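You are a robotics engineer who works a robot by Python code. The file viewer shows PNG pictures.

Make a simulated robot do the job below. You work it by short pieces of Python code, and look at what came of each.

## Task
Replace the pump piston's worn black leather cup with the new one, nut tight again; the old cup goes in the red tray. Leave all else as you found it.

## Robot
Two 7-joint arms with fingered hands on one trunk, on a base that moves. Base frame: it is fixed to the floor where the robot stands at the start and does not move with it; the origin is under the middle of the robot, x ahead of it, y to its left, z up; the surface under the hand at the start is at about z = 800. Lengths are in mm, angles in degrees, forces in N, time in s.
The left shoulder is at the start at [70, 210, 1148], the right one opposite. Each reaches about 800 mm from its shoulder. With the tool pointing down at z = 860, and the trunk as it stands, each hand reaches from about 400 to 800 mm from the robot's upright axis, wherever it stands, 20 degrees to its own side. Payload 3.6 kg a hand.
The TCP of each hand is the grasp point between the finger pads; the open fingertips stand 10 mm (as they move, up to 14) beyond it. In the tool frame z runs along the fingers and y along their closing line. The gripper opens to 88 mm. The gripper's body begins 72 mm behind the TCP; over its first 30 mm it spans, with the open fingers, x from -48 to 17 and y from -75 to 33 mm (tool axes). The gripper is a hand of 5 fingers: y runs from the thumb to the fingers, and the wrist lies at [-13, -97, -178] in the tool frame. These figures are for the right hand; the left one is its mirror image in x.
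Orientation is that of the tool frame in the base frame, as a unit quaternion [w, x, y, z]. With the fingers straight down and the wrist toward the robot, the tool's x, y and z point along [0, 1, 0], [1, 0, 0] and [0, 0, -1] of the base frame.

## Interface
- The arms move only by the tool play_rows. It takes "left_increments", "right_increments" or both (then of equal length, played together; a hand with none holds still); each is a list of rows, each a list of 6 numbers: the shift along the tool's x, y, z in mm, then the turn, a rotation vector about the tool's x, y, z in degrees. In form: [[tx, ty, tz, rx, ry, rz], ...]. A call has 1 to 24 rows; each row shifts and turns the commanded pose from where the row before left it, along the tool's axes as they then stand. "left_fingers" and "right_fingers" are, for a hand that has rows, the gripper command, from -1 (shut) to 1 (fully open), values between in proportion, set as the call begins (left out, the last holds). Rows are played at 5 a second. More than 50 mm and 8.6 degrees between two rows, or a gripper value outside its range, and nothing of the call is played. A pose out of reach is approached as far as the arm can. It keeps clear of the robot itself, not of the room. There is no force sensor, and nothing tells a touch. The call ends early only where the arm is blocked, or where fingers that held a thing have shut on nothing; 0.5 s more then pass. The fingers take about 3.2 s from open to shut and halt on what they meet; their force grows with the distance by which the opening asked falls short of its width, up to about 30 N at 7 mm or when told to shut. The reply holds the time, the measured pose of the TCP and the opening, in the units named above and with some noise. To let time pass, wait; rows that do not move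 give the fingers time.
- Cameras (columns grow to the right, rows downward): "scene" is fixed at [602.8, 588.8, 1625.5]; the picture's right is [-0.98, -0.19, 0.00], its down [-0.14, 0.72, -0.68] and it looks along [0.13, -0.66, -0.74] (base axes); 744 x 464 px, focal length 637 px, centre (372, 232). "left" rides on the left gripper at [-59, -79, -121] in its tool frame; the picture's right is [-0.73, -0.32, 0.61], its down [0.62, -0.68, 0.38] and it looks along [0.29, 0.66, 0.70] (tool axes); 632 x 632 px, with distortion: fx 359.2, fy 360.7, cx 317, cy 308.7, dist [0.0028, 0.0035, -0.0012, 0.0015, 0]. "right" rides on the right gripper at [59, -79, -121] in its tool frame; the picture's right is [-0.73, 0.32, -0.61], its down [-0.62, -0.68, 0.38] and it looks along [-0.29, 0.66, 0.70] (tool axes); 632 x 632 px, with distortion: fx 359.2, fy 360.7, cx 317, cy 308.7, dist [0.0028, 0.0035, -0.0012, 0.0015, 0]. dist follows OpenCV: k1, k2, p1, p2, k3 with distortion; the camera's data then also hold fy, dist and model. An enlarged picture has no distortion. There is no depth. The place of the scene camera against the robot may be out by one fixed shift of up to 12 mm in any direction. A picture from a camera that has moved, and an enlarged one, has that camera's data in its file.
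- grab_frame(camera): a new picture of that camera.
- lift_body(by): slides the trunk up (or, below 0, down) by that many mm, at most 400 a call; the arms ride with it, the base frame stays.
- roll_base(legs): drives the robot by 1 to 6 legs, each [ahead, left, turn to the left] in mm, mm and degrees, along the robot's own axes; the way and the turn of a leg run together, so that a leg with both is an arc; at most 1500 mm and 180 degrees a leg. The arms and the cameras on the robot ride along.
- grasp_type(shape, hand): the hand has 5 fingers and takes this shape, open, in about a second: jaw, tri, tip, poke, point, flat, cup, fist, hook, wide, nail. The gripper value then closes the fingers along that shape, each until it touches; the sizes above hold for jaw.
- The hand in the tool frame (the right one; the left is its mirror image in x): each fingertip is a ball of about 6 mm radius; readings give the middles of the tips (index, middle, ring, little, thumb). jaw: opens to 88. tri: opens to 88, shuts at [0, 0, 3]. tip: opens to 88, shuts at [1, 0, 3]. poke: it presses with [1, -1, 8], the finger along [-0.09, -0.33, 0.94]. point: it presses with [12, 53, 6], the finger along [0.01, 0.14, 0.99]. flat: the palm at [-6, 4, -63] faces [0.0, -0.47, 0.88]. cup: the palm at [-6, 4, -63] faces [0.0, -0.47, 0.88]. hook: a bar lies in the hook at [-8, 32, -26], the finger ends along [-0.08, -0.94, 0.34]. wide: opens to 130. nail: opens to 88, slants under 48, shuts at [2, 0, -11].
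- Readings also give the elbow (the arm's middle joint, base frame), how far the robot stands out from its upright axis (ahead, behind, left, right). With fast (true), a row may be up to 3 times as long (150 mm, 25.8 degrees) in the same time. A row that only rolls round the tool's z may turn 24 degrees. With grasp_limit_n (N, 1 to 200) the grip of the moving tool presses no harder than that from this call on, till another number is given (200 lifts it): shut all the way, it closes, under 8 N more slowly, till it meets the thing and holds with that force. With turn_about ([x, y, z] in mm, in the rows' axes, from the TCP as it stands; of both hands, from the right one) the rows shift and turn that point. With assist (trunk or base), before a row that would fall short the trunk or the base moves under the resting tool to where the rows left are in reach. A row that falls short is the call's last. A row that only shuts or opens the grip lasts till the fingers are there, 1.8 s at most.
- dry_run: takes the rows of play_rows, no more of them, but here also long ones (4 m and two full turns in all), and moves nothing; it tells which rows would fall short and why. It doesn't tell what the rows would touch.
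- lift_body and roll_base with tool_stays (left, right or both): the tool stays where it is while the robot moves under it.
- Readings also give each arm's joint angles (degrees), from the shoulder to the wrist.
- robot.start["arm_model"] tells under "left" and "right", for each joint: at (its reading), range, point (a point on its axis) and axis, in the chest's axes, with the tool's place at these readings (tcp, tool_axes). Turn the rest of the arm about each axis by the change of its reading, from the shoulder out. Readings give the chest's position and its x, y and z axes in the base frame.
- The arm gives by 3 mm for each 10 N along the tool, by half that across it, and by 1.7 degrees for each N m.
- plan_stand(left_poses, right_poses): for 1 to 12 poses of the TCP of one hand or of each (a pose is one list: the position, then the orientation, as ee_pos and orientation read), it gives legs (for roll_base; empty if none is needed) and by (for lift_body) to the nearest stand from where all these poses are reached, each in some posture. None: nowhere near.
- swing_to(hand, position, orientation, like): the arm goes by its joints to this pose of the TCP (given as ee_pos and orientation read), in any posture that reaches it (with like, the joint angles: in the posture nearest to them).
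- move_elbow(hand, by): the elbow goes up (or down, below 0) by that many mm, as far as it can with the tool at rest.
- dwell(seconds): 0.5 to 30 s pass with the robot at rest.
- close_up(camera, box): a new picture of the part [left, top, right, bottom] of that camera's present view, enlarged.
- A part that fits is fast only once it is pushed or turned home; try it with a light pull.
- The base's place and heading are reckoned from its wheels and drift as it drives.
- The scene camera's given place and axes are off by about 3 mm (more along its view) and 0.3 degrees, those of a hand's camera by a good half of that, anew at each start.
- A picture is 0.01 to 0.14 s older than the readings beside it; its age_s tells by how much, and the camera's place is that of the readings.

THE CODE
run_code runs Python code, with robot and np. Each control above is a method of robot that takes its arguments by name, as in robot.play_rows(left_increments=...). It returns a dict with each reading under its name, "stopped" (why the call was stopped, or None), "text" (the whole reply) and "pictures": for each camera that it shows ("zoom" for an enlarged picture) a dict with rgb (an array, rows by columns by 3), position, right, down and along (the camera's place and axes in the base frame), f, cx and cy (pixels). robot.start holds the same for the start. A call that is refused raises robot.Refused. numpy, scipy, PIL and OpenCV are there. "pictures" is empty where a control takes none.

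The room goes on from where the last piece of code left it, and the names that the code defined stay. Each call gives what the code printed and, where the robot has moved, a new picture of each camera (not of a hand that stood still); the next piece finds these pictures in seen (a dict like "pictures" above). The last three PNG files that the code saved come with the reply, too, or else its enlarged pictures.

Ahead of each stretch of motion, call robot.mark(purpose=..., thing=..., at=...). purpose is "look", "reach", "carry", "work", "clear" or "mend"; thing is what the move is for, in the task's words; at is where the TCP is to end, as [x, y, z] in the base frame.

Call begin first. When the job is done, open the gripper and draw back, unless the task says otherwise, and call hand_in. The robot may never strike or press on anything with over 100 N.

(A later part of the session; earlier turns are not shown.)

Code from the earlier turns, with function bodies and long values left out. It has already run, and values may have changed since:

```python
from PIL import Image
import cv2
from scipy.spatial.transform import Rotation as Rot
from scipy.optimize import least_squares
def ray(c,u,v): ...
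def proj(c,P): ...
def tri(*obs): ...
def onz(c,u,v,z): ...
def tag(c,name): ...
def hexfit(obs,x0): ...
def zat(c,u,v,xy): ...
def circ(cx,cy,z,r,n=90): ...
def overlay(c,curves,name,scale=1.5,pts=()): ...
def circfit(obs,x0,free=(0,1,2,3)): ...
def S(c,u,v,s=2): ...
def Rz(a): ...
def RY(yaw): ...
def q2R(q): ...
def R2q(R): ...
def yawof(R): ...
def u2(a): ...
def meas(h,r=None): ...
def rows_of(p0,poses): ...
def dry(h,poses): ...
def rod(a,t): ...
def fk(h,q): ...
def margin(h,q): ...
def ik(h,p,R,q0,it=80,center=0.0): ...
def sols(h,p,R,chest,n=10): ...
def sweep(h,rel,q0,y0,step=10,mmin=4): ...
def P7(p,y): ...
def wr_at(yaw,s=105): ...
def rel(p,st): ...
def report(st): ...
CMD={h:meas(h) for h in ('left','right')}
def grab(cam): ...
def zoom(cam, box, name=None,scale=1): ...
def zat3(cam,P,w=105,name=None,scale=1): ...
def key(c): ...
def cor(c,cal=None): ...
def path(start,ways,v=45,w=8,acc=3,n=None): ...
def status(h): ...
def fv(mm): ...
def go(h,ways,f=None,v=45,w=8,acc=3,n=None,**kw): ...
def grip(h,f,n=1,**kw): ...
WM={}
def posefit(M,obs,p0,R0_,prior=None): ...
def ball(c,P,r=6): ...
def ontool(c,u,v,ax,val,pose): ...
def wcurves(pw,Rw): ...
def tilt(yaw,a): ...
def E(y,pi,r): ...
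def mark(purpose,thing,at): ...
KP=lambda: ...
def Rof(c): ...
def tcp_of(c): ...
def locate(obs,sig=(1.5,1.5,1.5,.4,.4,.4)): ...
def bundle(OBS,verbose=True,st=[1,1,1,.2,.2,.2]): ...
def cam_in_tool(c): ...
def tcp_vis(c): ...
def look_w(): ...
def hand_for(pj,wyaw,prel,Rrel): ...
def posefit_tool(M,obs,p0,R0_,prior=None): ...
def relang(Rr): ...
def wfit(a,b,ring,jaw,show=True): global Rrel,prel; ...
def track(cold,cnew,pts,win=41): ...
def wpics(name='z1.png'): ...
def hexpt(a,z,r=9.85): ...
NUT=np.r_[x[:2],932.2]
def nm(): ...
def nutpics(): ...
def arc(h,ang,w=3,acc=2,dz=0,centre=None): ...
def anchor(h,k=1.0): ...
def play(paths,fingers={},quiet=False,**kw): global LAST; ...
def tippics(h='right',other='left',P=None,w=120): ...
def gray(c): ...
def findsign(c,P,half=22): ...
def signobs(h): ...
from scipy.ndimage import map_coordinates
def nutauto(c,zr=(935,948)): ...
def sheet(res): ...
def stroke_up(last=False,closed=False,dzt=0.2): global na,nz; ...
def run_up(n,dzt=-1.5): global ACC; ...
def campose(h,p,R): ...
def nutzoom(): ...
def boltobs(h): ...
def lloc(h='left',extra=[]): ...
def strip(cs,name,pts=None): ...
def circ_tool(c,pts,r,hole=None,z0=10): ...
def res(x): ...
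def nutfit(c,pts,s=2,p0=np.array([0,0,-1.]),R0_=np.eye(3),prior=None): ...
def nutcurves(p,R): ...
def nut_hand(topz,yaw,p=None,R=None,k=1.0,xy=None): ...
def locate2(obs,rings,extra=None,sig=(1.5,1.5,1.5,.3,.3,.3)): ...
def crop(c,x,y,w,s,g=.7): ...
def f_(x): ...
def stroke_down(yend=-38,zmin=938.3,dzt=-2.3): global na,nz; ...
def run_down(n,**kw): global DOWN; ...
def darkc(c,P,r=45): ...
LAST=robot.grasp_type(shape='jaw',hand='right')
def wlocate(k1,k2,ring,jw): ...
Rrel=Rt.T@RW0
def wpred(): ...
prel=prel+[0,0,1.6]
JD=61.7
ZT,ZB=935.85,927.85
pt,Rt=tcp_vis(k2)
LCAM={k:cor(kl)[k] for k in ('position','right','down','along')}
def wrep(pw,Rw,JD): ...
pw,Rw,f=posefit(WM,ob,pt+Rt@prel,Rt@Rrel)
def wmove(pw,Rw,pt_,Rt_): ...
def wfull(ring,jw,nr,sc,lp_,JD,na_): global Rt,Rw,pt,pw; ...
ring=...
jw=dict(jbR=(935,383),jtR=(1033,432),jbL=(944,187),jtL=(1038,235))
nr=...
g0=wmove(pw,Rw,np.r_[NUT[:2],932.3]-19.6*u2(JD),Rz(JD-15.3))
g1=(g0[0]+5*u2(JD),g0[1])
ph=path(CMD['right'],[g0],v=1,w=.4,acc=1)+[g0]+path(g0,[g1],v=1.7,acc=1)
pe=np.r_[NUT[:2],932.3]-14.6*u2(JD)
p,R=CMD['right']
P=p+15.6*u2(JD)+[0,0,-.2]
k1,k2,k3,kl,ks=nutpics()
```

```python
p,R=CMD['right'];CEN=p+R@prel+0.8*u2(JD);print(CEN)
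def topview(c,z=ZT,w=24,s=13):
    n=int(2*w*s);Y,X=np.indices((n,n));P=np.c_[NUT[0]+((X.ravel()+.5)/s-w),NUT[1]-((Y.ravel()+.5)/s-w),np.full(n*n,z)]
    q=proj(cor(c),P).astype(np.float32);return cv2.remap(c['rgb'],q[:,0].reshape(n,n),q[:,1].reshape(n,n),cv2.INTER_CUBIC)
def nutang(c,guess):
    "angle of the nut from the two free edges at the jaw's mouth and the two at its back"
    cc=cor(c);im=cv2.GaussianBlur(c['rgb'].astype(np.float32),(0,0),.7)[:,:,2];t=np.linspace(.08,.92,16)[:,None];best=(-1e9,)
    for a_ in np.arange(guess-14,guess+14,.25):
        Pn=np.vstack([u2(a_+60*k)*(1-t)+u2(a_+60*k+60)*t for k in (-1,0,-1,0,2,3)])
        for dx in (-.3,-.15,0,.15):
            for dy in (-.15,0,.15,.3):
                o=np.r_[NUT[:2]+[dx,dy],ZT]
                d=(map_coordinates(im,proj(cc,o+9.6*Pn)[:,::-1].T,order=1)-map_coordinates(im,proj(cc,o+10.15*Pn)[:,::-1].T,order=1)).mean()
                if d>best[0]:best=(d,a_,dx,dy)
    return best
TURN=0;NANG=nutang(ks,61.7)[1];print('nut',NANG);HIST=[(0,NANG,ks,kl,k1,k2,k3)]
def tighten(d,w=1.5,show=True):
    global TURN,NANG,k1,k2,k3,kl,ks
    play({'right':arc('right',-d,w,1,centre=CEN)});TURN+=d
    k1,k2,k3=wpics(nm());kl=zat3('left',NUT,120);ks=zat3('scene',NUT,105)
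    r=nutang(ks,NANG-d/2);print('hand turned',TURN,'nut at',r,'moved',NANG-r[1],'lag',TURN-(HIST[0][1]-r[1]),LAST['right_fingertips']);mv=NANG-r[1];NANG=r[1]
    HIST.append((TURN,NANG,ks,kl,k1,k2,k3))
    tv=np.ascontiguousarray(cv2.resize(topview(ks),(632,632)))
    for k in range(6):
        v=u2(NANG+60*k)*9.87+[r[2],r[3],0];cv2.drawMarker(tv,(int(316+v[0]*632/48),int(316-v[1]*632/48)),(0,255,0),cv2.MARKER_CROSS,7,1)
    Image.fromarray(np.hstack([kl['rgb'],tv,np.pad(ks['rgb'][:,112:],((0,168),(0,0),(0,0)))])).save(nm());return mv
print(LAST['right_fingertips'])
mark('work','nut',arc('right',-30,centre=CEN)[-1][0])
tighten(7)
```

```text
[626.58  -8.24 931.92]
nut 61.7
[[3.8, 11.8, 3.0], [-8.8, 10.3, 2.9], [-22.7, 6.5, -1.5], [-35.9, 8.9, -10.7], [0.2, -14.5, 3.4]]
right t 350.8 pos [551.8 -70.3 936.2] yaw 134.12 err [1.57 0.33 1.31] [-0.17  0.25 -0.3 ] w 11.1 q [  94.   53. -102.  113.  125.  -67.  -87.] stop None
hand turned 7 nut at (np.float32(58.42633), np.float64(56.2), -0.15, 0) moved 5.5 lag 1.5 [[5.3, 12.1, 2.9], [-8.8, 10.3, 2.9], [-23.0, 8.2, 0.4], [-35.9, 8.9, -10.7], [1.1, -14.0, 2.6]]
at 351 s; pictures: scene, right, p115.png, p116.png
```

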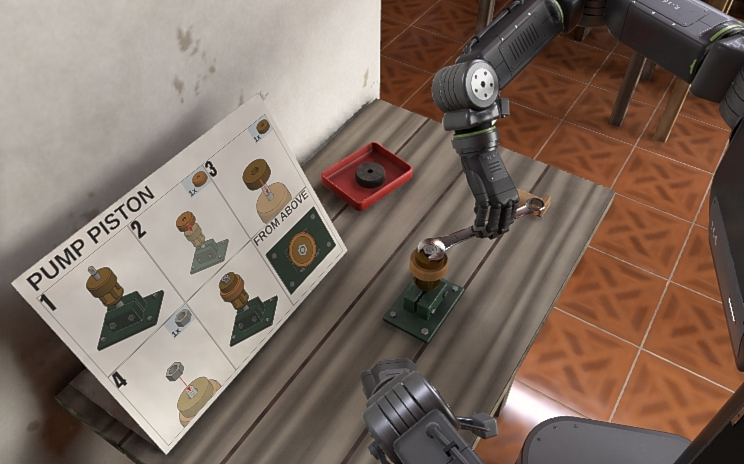

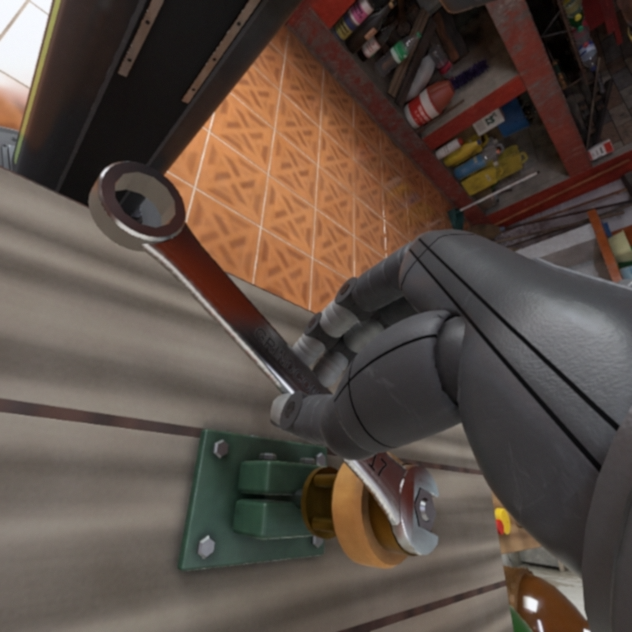

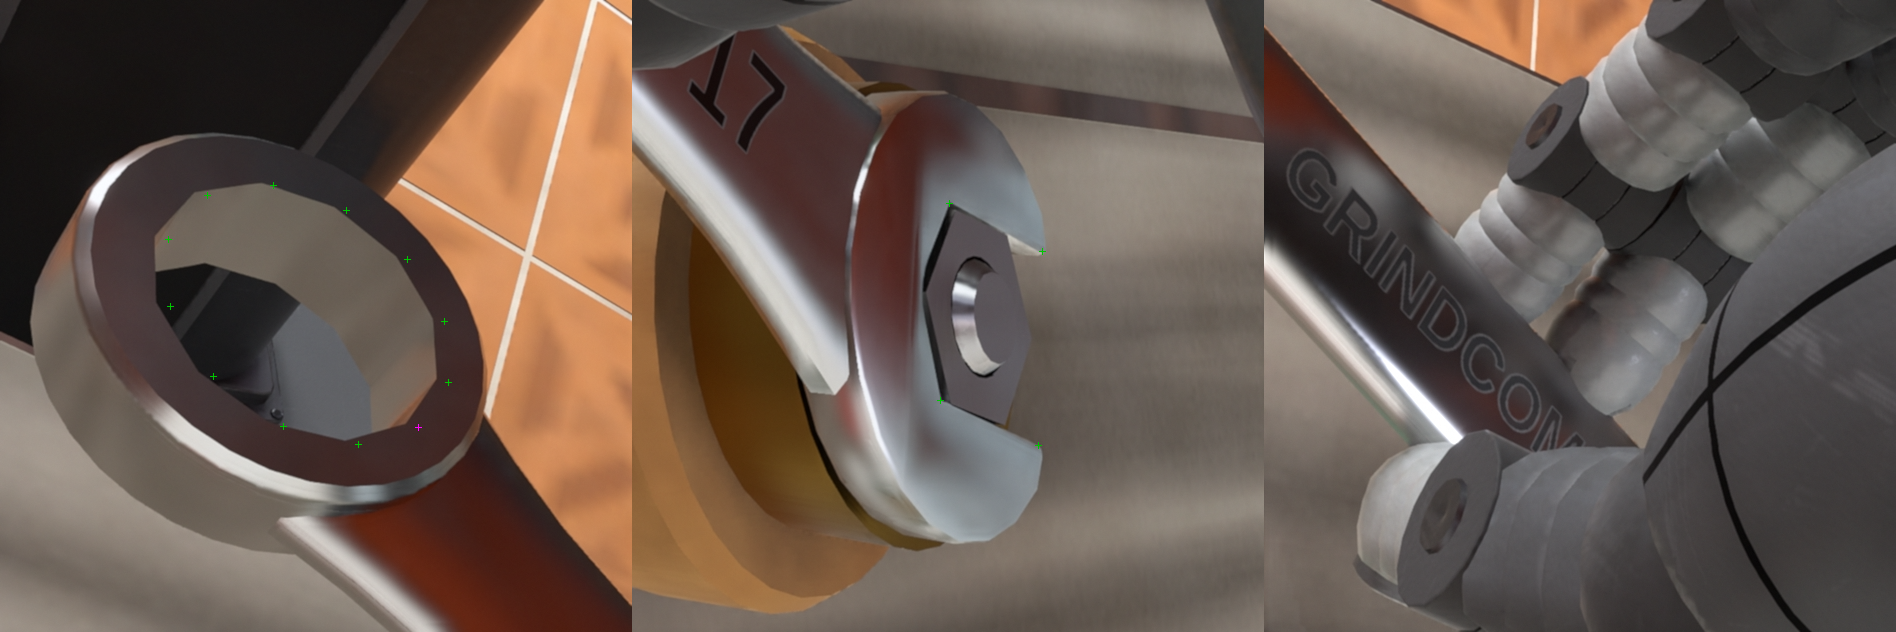

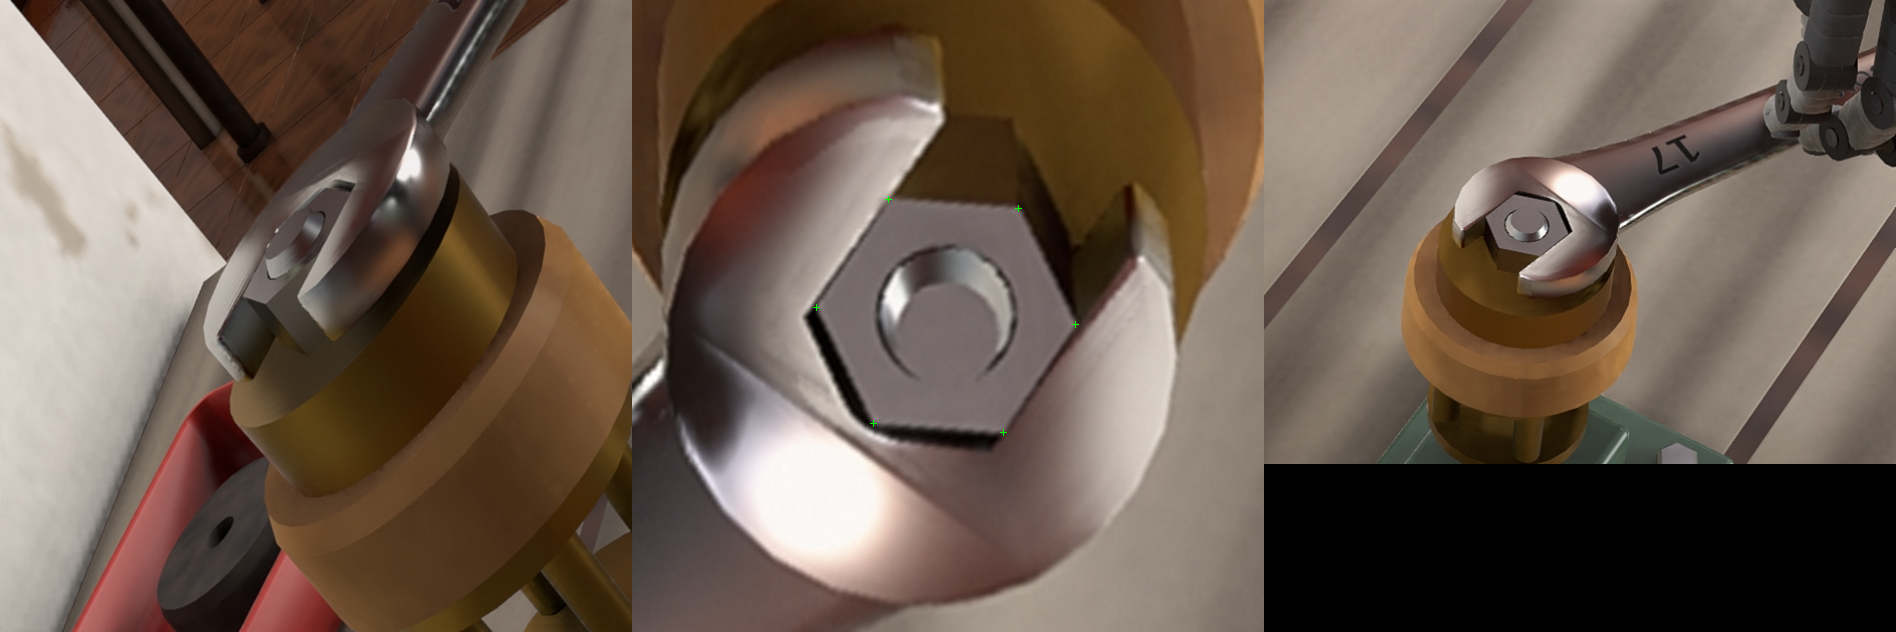

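```python
for i in range(4):
    mv=tighten(6,2)
    if mv<4.4:break
```

```text
right t 352.0 pos [544.8 -62.1 937.3] yaw 128.13 err [0.67 0.2  2.41] [ 0.05  0.23 -0.28] w 11.1 q [  95.   54. -102.  116.  123.  -62.  -80.] stop None
hand turned 13 nut at (np.float32(59.918304), np.float64(49.7), -0.15, 0) moved 6.5 lag 1.0 [[5.3, 12.1, 2.9], [-8.8, 10.3, 2.9], [-23.0, 8.2, 0.4], [-35.9, 8.9, -10.7], [1.1, -14.0, 2.6]]
right t 353.1 pos [540.1 -51.8 936.2] yaw 122.46 err [1.17 1.59 1.31] [-0.15  0.28  0.04] w 10.7 q [  95.   54. -103.  119.  120.  -58.  -72.] stop None
hand turned 19 nut at (np.float32(54.96356), np.float64(43.7), -0.15, 0.15) moved 6.0 lag 1.0 [[5.3, 12.1, 2.9], [-8.8, 10.3, 2.9], [-23.0, 6.7, -1.4], [-35.9, 8.9, -10.7], [1.1, -14.0, 2.6]]
right t 354.3 pos [536.4 -42.6 935. ] yaw 116.52 err [1.71 1.38 0.11] [-0.03  0.17  0.11] w 10.7 q [  97.   54. -105.  122.  117.  -52.  -64.] stop None
hand turned 25 nut at (np.float32(54.12615), np.float64(37.7), -0.15, 0.15) moved 6.0 lag 1.0 [[5.3, 12.1, 2.9], [-8.8, 10.3, 2.9], [-23.0, 6.7, -1.4], [-35.9, 8.9, -10.7], [1.1, -14.0, 2.6]]
right t 355.3 pos [532.7 -34.8 937.3] yaw 110.41 err [ 1.24 -0.62  2.41] [-0.17  0.22 -0.01] w 10.9 q [  99.   54. -107.  125.  112.  -48.  -53.] stop None
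hand turned 31 nut at (np.float32(54.497265), np.float64(31.950000000000003), -0.15, 0.15) moved 5.75 lag 1.25 [[5.3, 12.1, 2.9], [-8.8, 10.3, 2.9], [-23.0, 6.7, -1.4], [-35.9, 8.9, -10.7], [1.1, -14.0, 2.6]]
at 355 s; pictures: scene, right, p122.png, p123.png, p124.png
```

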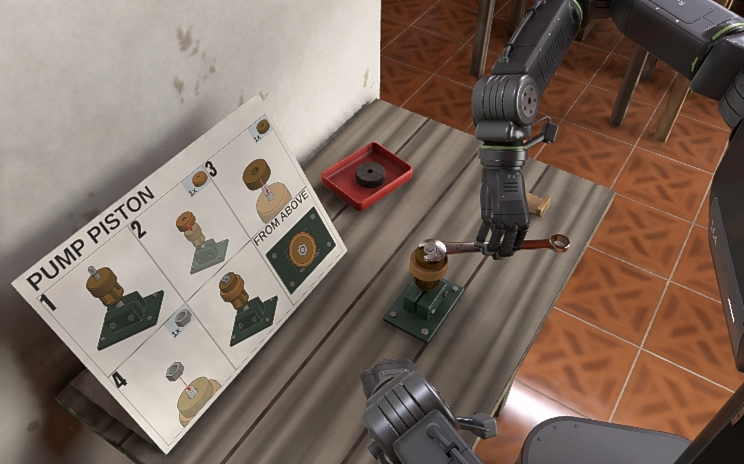

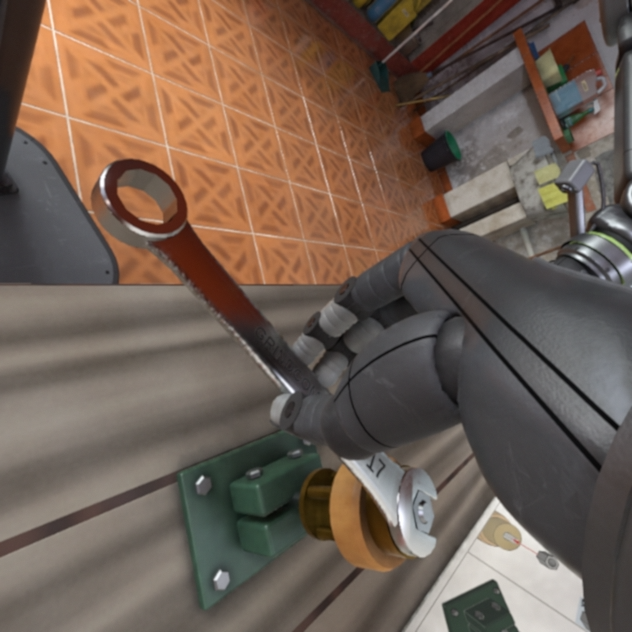

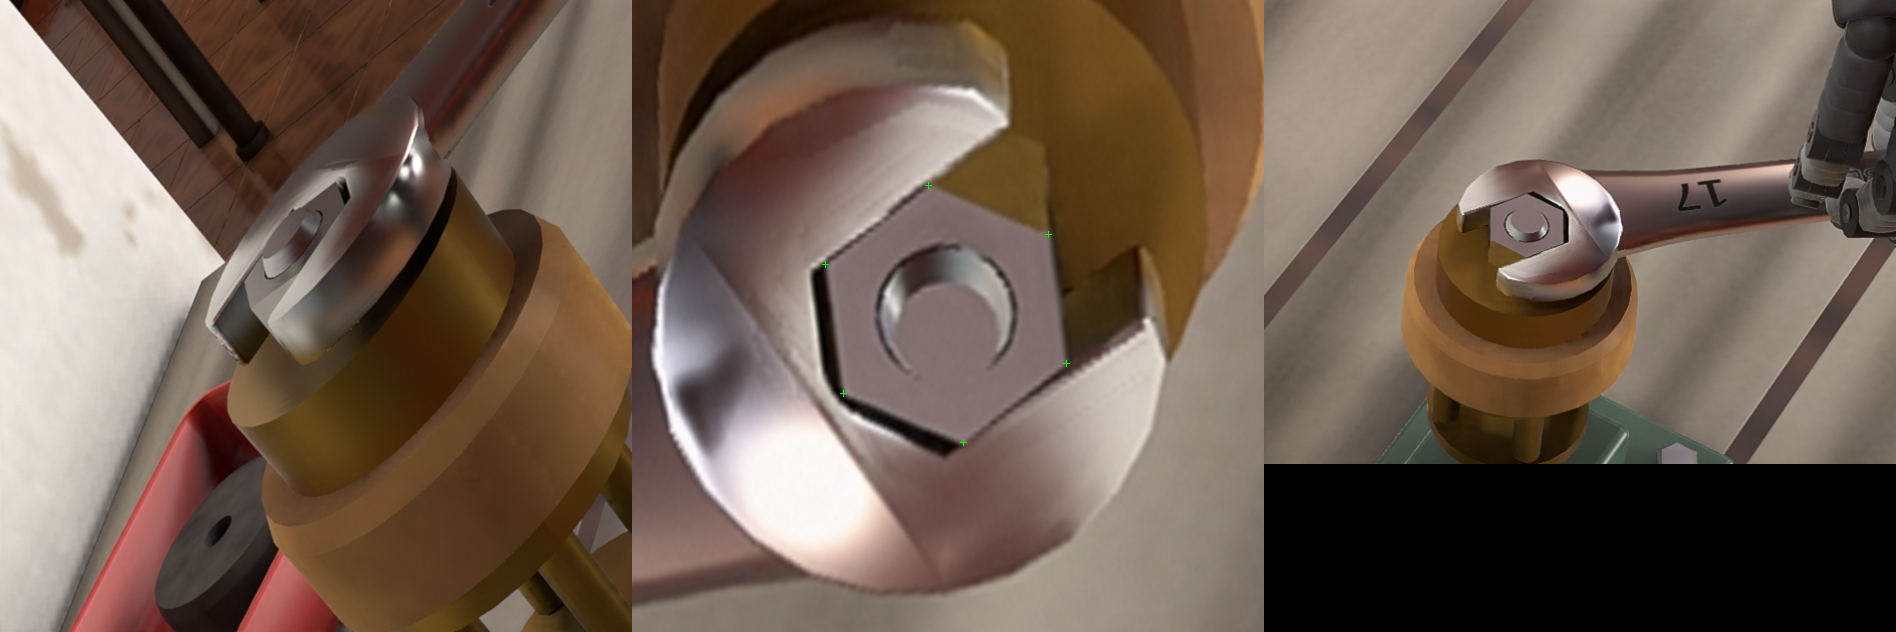

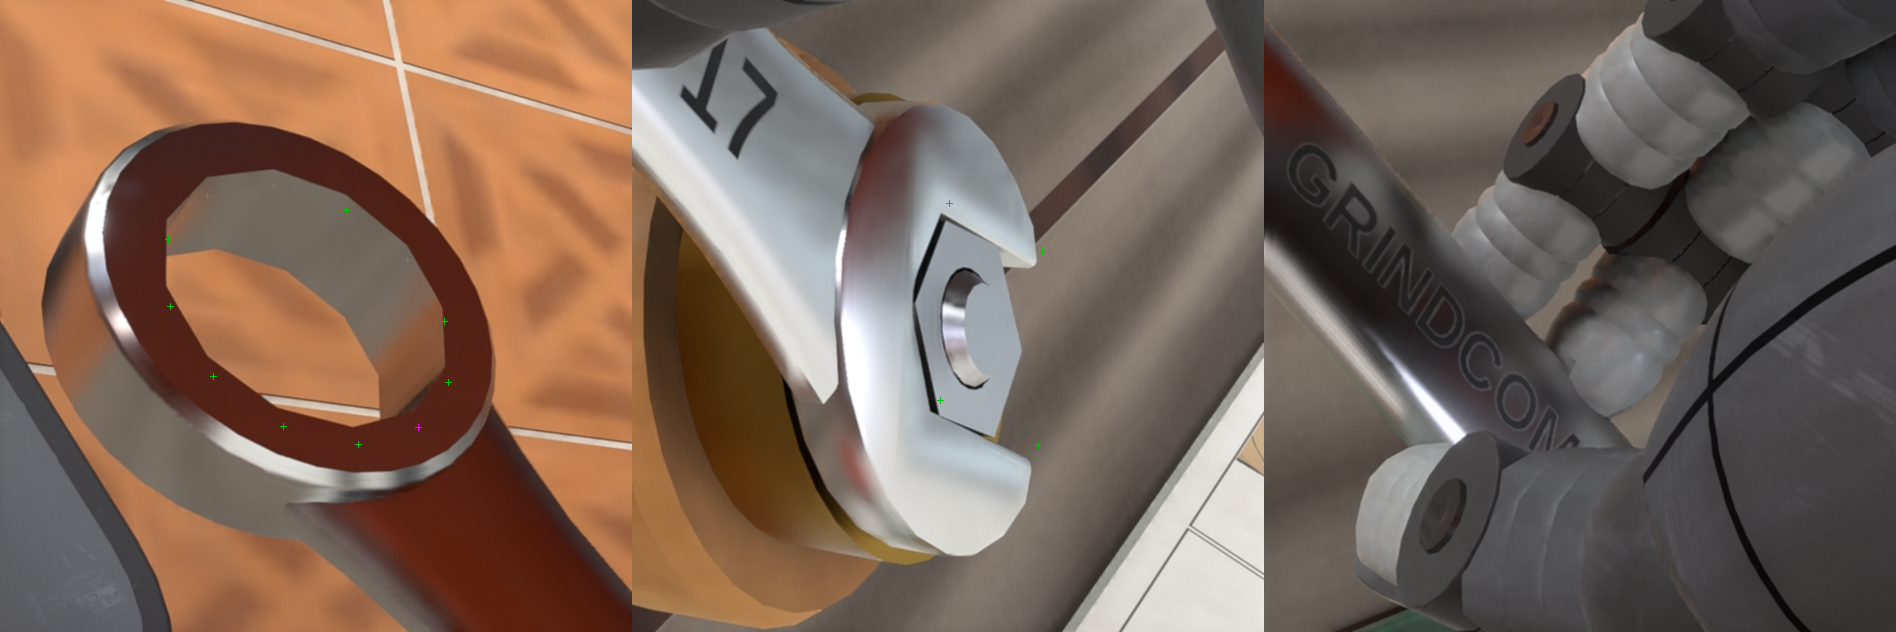

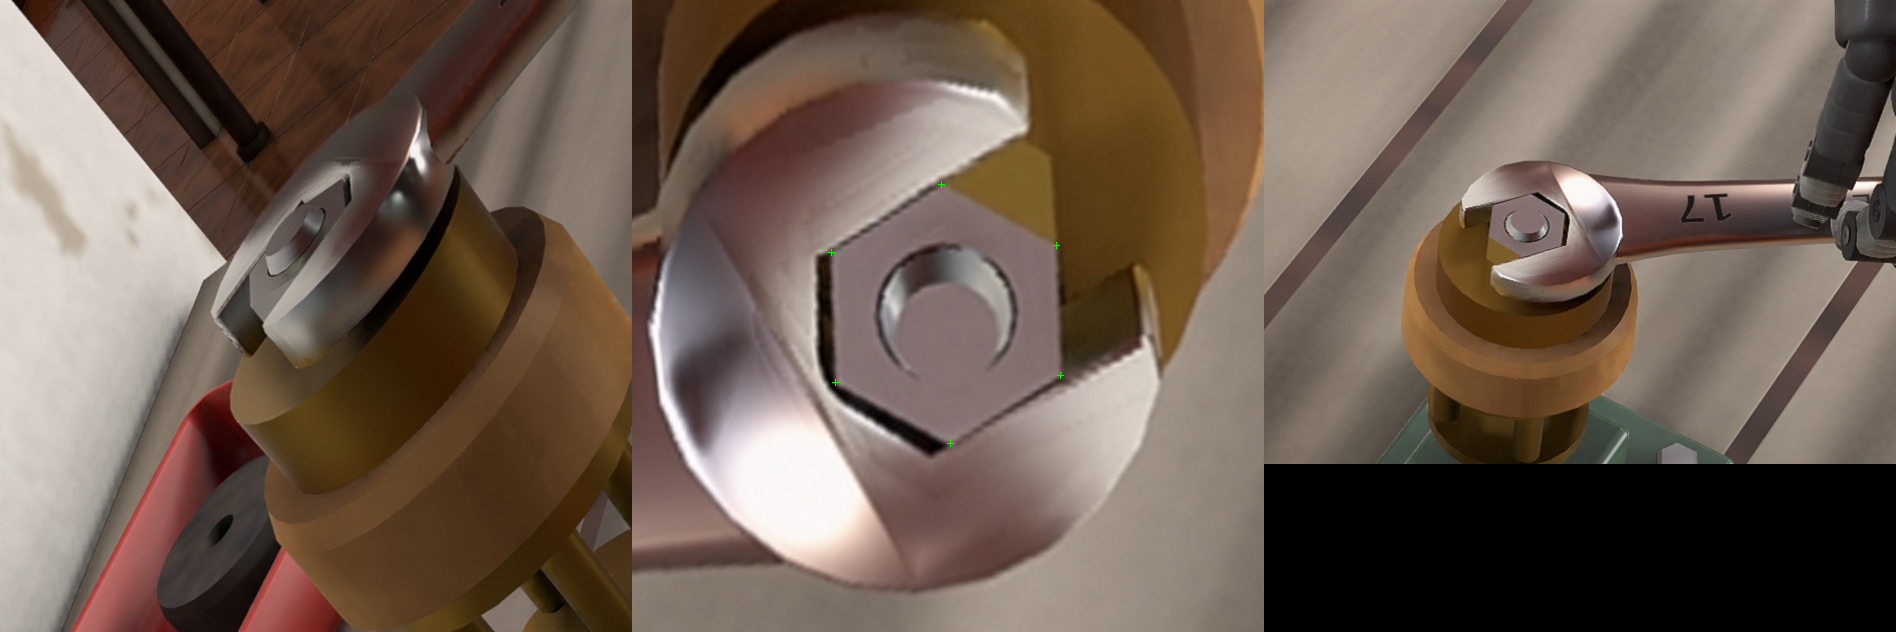

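```python
mark('work','nut',arc('right',-20,centre=CEN)[-1][0])
for i in range(4):
    mv=tighten(6,2)
    if mv<4.9:break
```

```text
right t 356.4 pos [528.2 -23.4 936.3] yaw 104.37 err [-1.07  0.69  1.41] [-0.08  0.29 -0.04] w 10.1 q [ 100.   54. -108.  128.  106.  -44.  -42.] stop None
hand turned 37 nut at (np.float32(51.72468), np.float64(26.450000000000003), -0.15, 0.15) moved 5.5 lag 1.75 [[5.3, 12.1, 2.9], [-8.5, 10.5, 2.1], [-22.8, 6.9, 0.2], [-35.9, 8.9, -10.7], [0.0, -14.5, 3.2]]
right t 357.5 pos [529.2 -14.  936.8] yaw 98.37 err [ 1.06 -0.17  1.91] [-0.08  0.09 -0.05] w 10.1 q [ 103.   52. -111.  130.   99.  -40.  -30.] stop None
hand turned 43 nut at (np.float32(56.779675), np.float64(21.200000000000003), -0.15, 0.15) moved 5.25 lag 2.5 [[5.3, 12.1, 2.9], [-8.5, 10.5, 2.1], [-22.8, 6.9, 0.2], [-35.9, 8.9, -10.7], [0.0, -14.5, 3.2]]
right t 358.8 pos [528.6  -3.7 936.9] yaw 92.26 err [ 0.5  -0.19  2.01] [-0.21 -0.02 -0.15] w 9.9 q [ 104.   50. -112.  132.   90.  -38.  -15.] stop None
hand turned 49 nut at (np.float32(59.002605), np.float64(15.200000000000003), -0.15, 0.15) moved 6.0 lag 2.5 [[5.8, 11.0, 3.1], [-8.5, 10.5, 2.1], [-22.7, 5.9, -0.6], [-35.9, 8.9, -10.7], [-0.1, -14.7, 3.0]]
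right t 359.8 pos [529.8   6.  937. ] yaw 86.29 err [ 0.67 -0.76  2.11] [-0.12 -0.03 -0.12] w 9.5 q [ 104.   48. -112.  133.   80.  -38.   -1.] stop None
hand turned 55 nut at (np.float32(57.60906), np.float64(9.700000000000003), -0.15, 0.15) moved 5.5 lag 3.0 [[5.8, 11.0, 3.1], [-8.5, 10.5, 2.1], [-22.7, 5.9, -0.6], [-35.9, 8.9, -10.7], [-0.1, -14.7, 3.0]]
at 360 s; pictures: scene, right, p130.png, p131.png, p132.png
```

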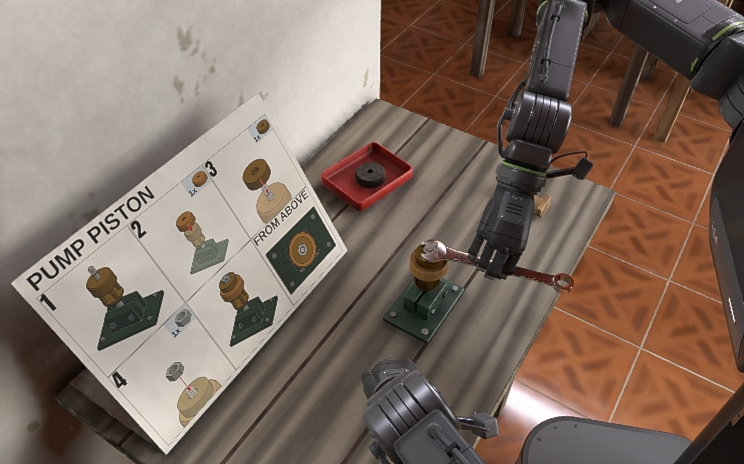

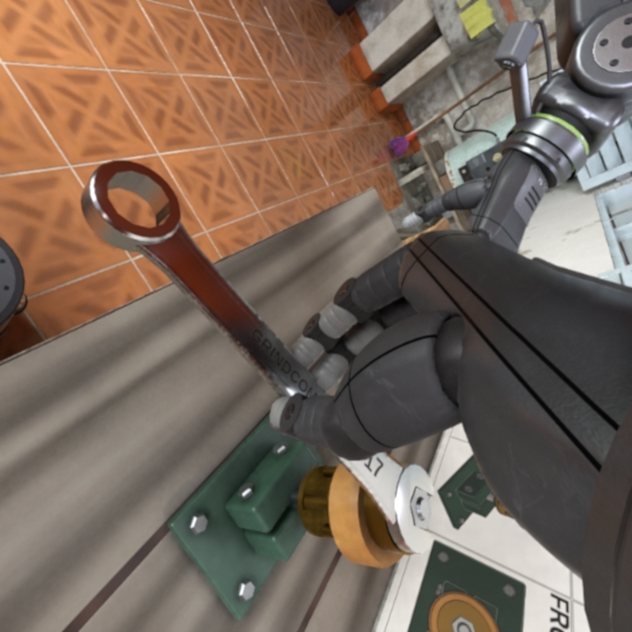

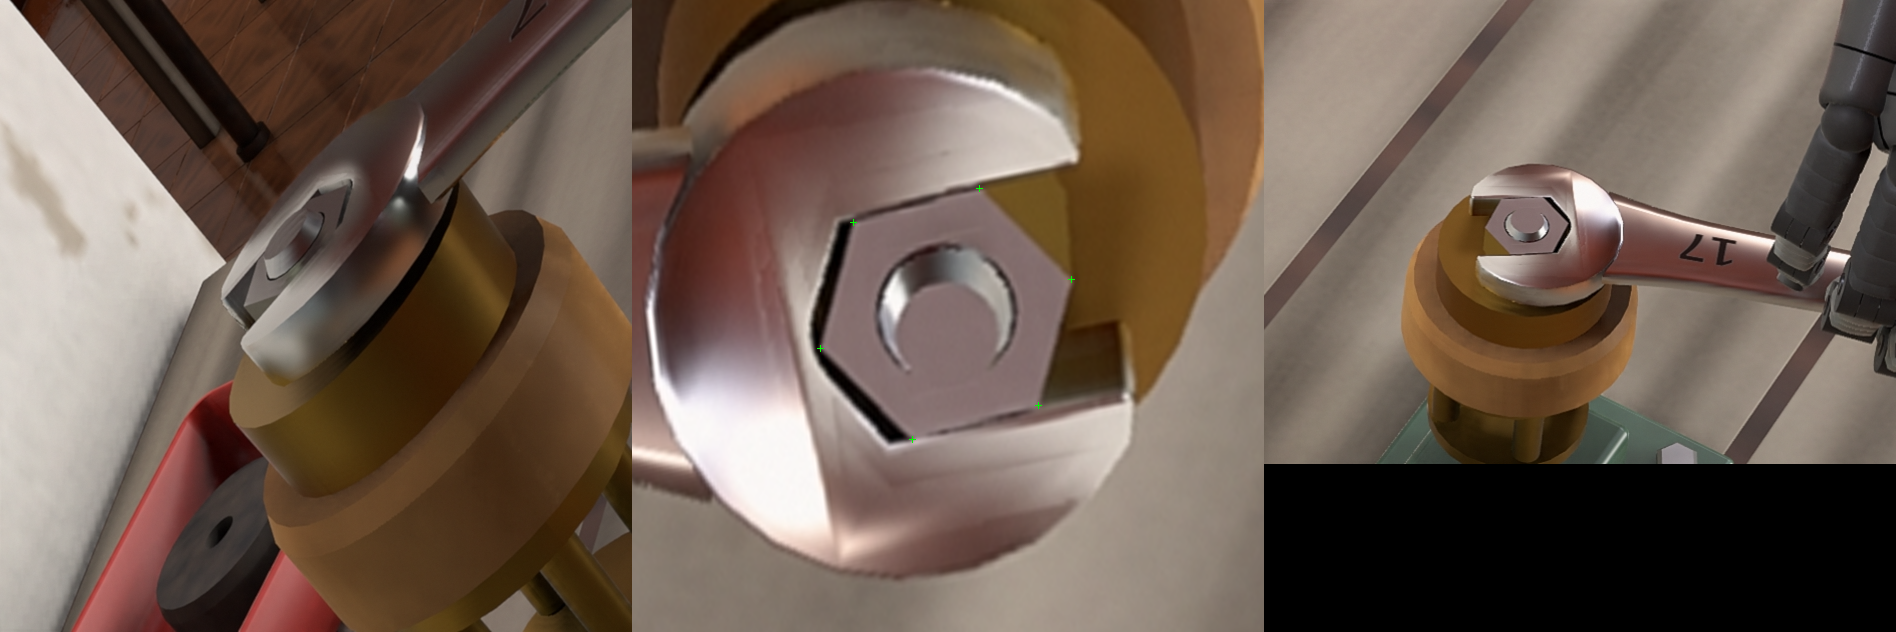

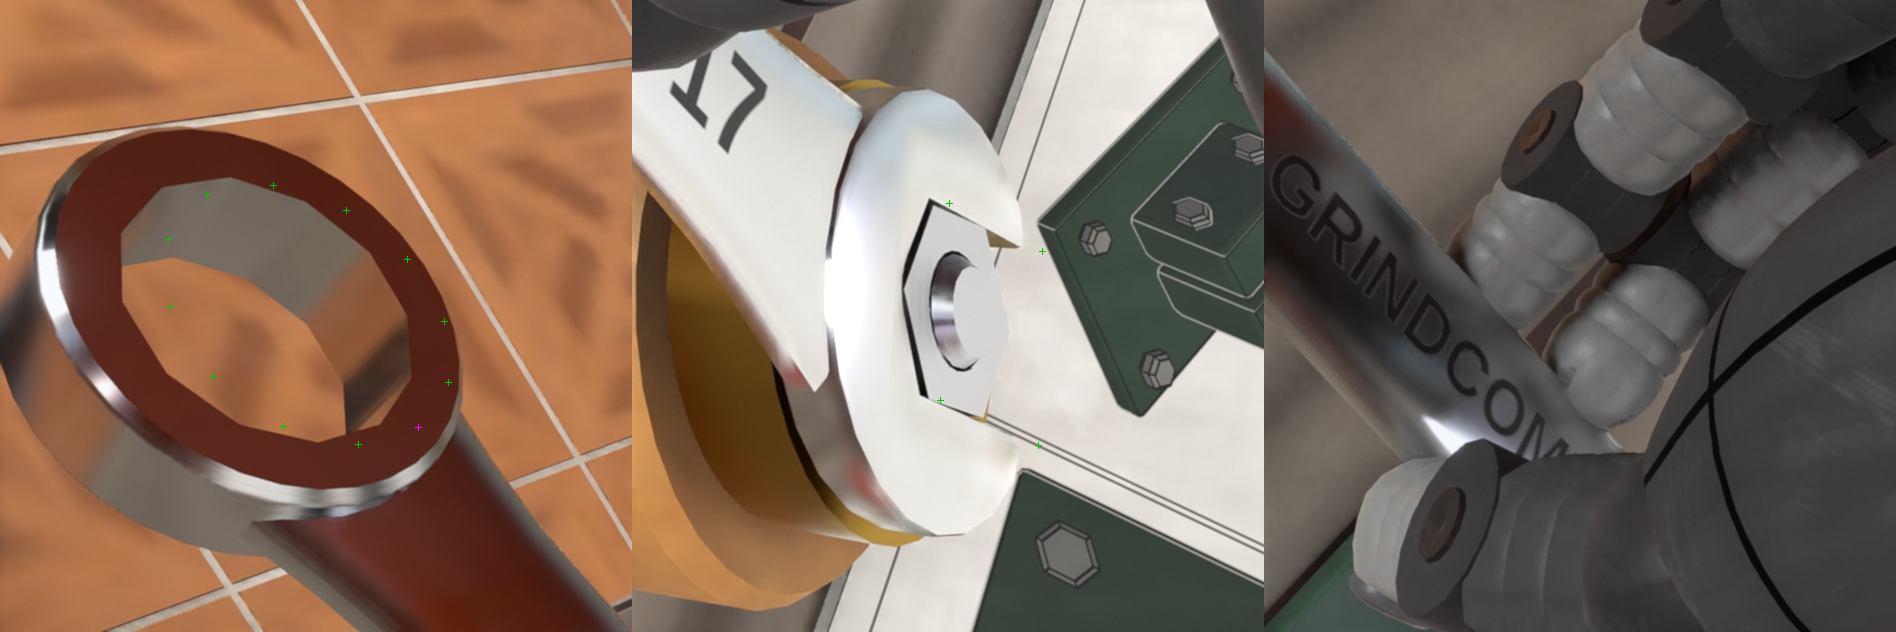

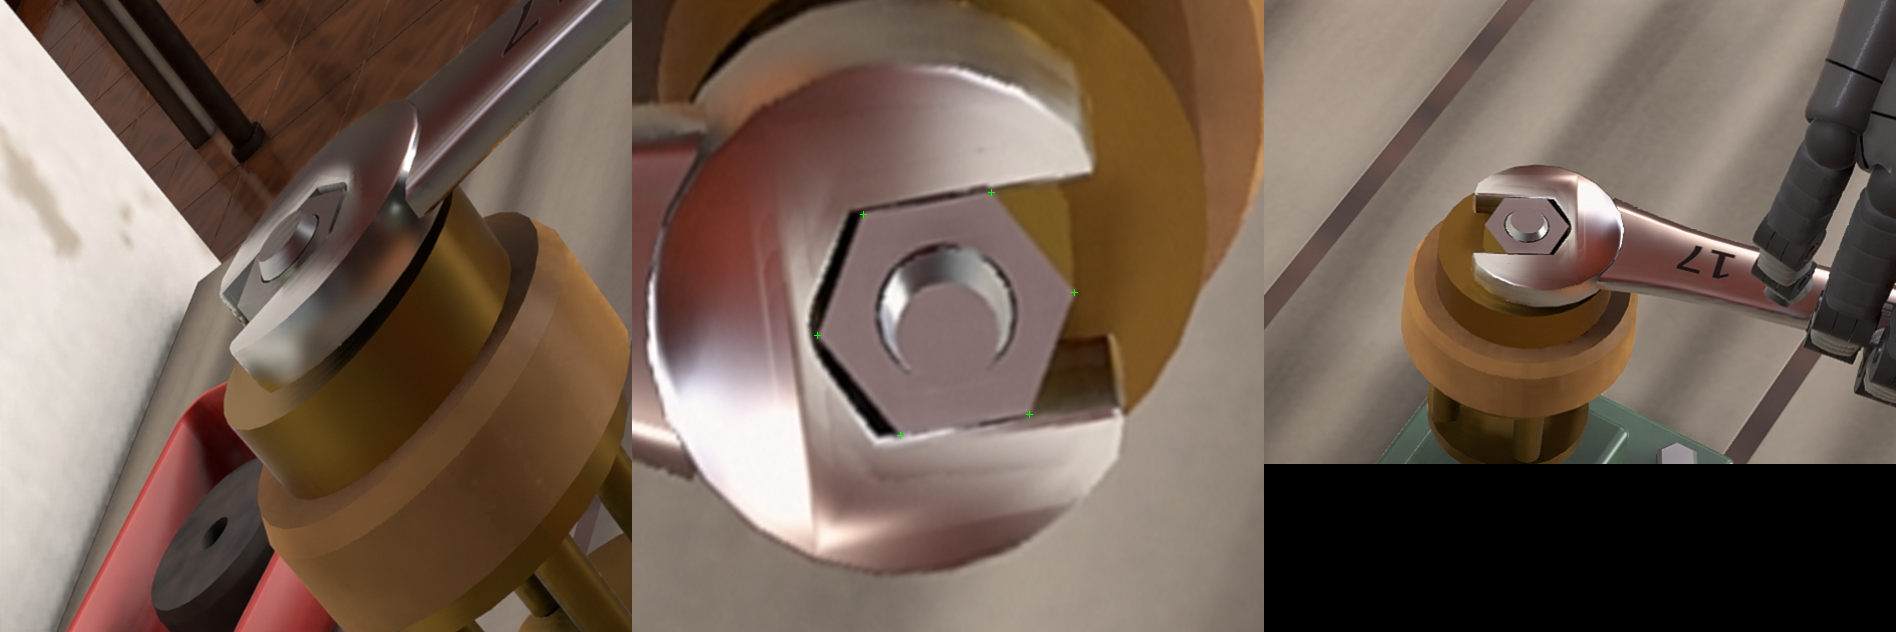

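```python
mark('work','nut',arc('right',-12,centre=CEN)[-1][0])
for i in range(3):
    mv=tighten(4,2)
    if mv<3.1:break
```

```text
right t 361.2 pos [531.3  12.4 937.2] yaw 81.94 err [ 0.89 -1.12  2.31] [ 0.08  0.05 -0.48] w 9.5 q [ 104.   46. -112.  134.   74.  -39.   10.] stop None
hand turned 59 nut at (np.float32(57.828655), np.float64(5.450000000000003), -0.15, 0.15) moved 4.25 lag 2.75 [[5.7, 10.7, 3.7], [-9.6, 8.5, 2.0], [-22.6, 6.9, -0.5], [-35.9, 8.9, -10.7], [-0.1, -14.7, 3.0]]
right t 362.0 pos [532.2  19.4 937.5] yaw 78.14 err [ 0.03 -0.77  2.61] [ 0.25  0.11 -0.28] w 9.5 q [ 103.   45. -111.  135.   69.  -41.   18.] stop None
hand turned 63 nut at (np.float32(58.425385), np.float64(2.450000000000003), -0.15, 0.15) moved 3.0 lag 3.75 [[5.7, 10.7, 3.7], [-9.6, 8.5, 2.0], [-22.6, 6.9, -0.5], [-35.9, 8.9, -10.7], [-0.1, -14.7, 3.0]]
at 362 s; pictures: scene, right, p134.png, p135.png, p136.png
```

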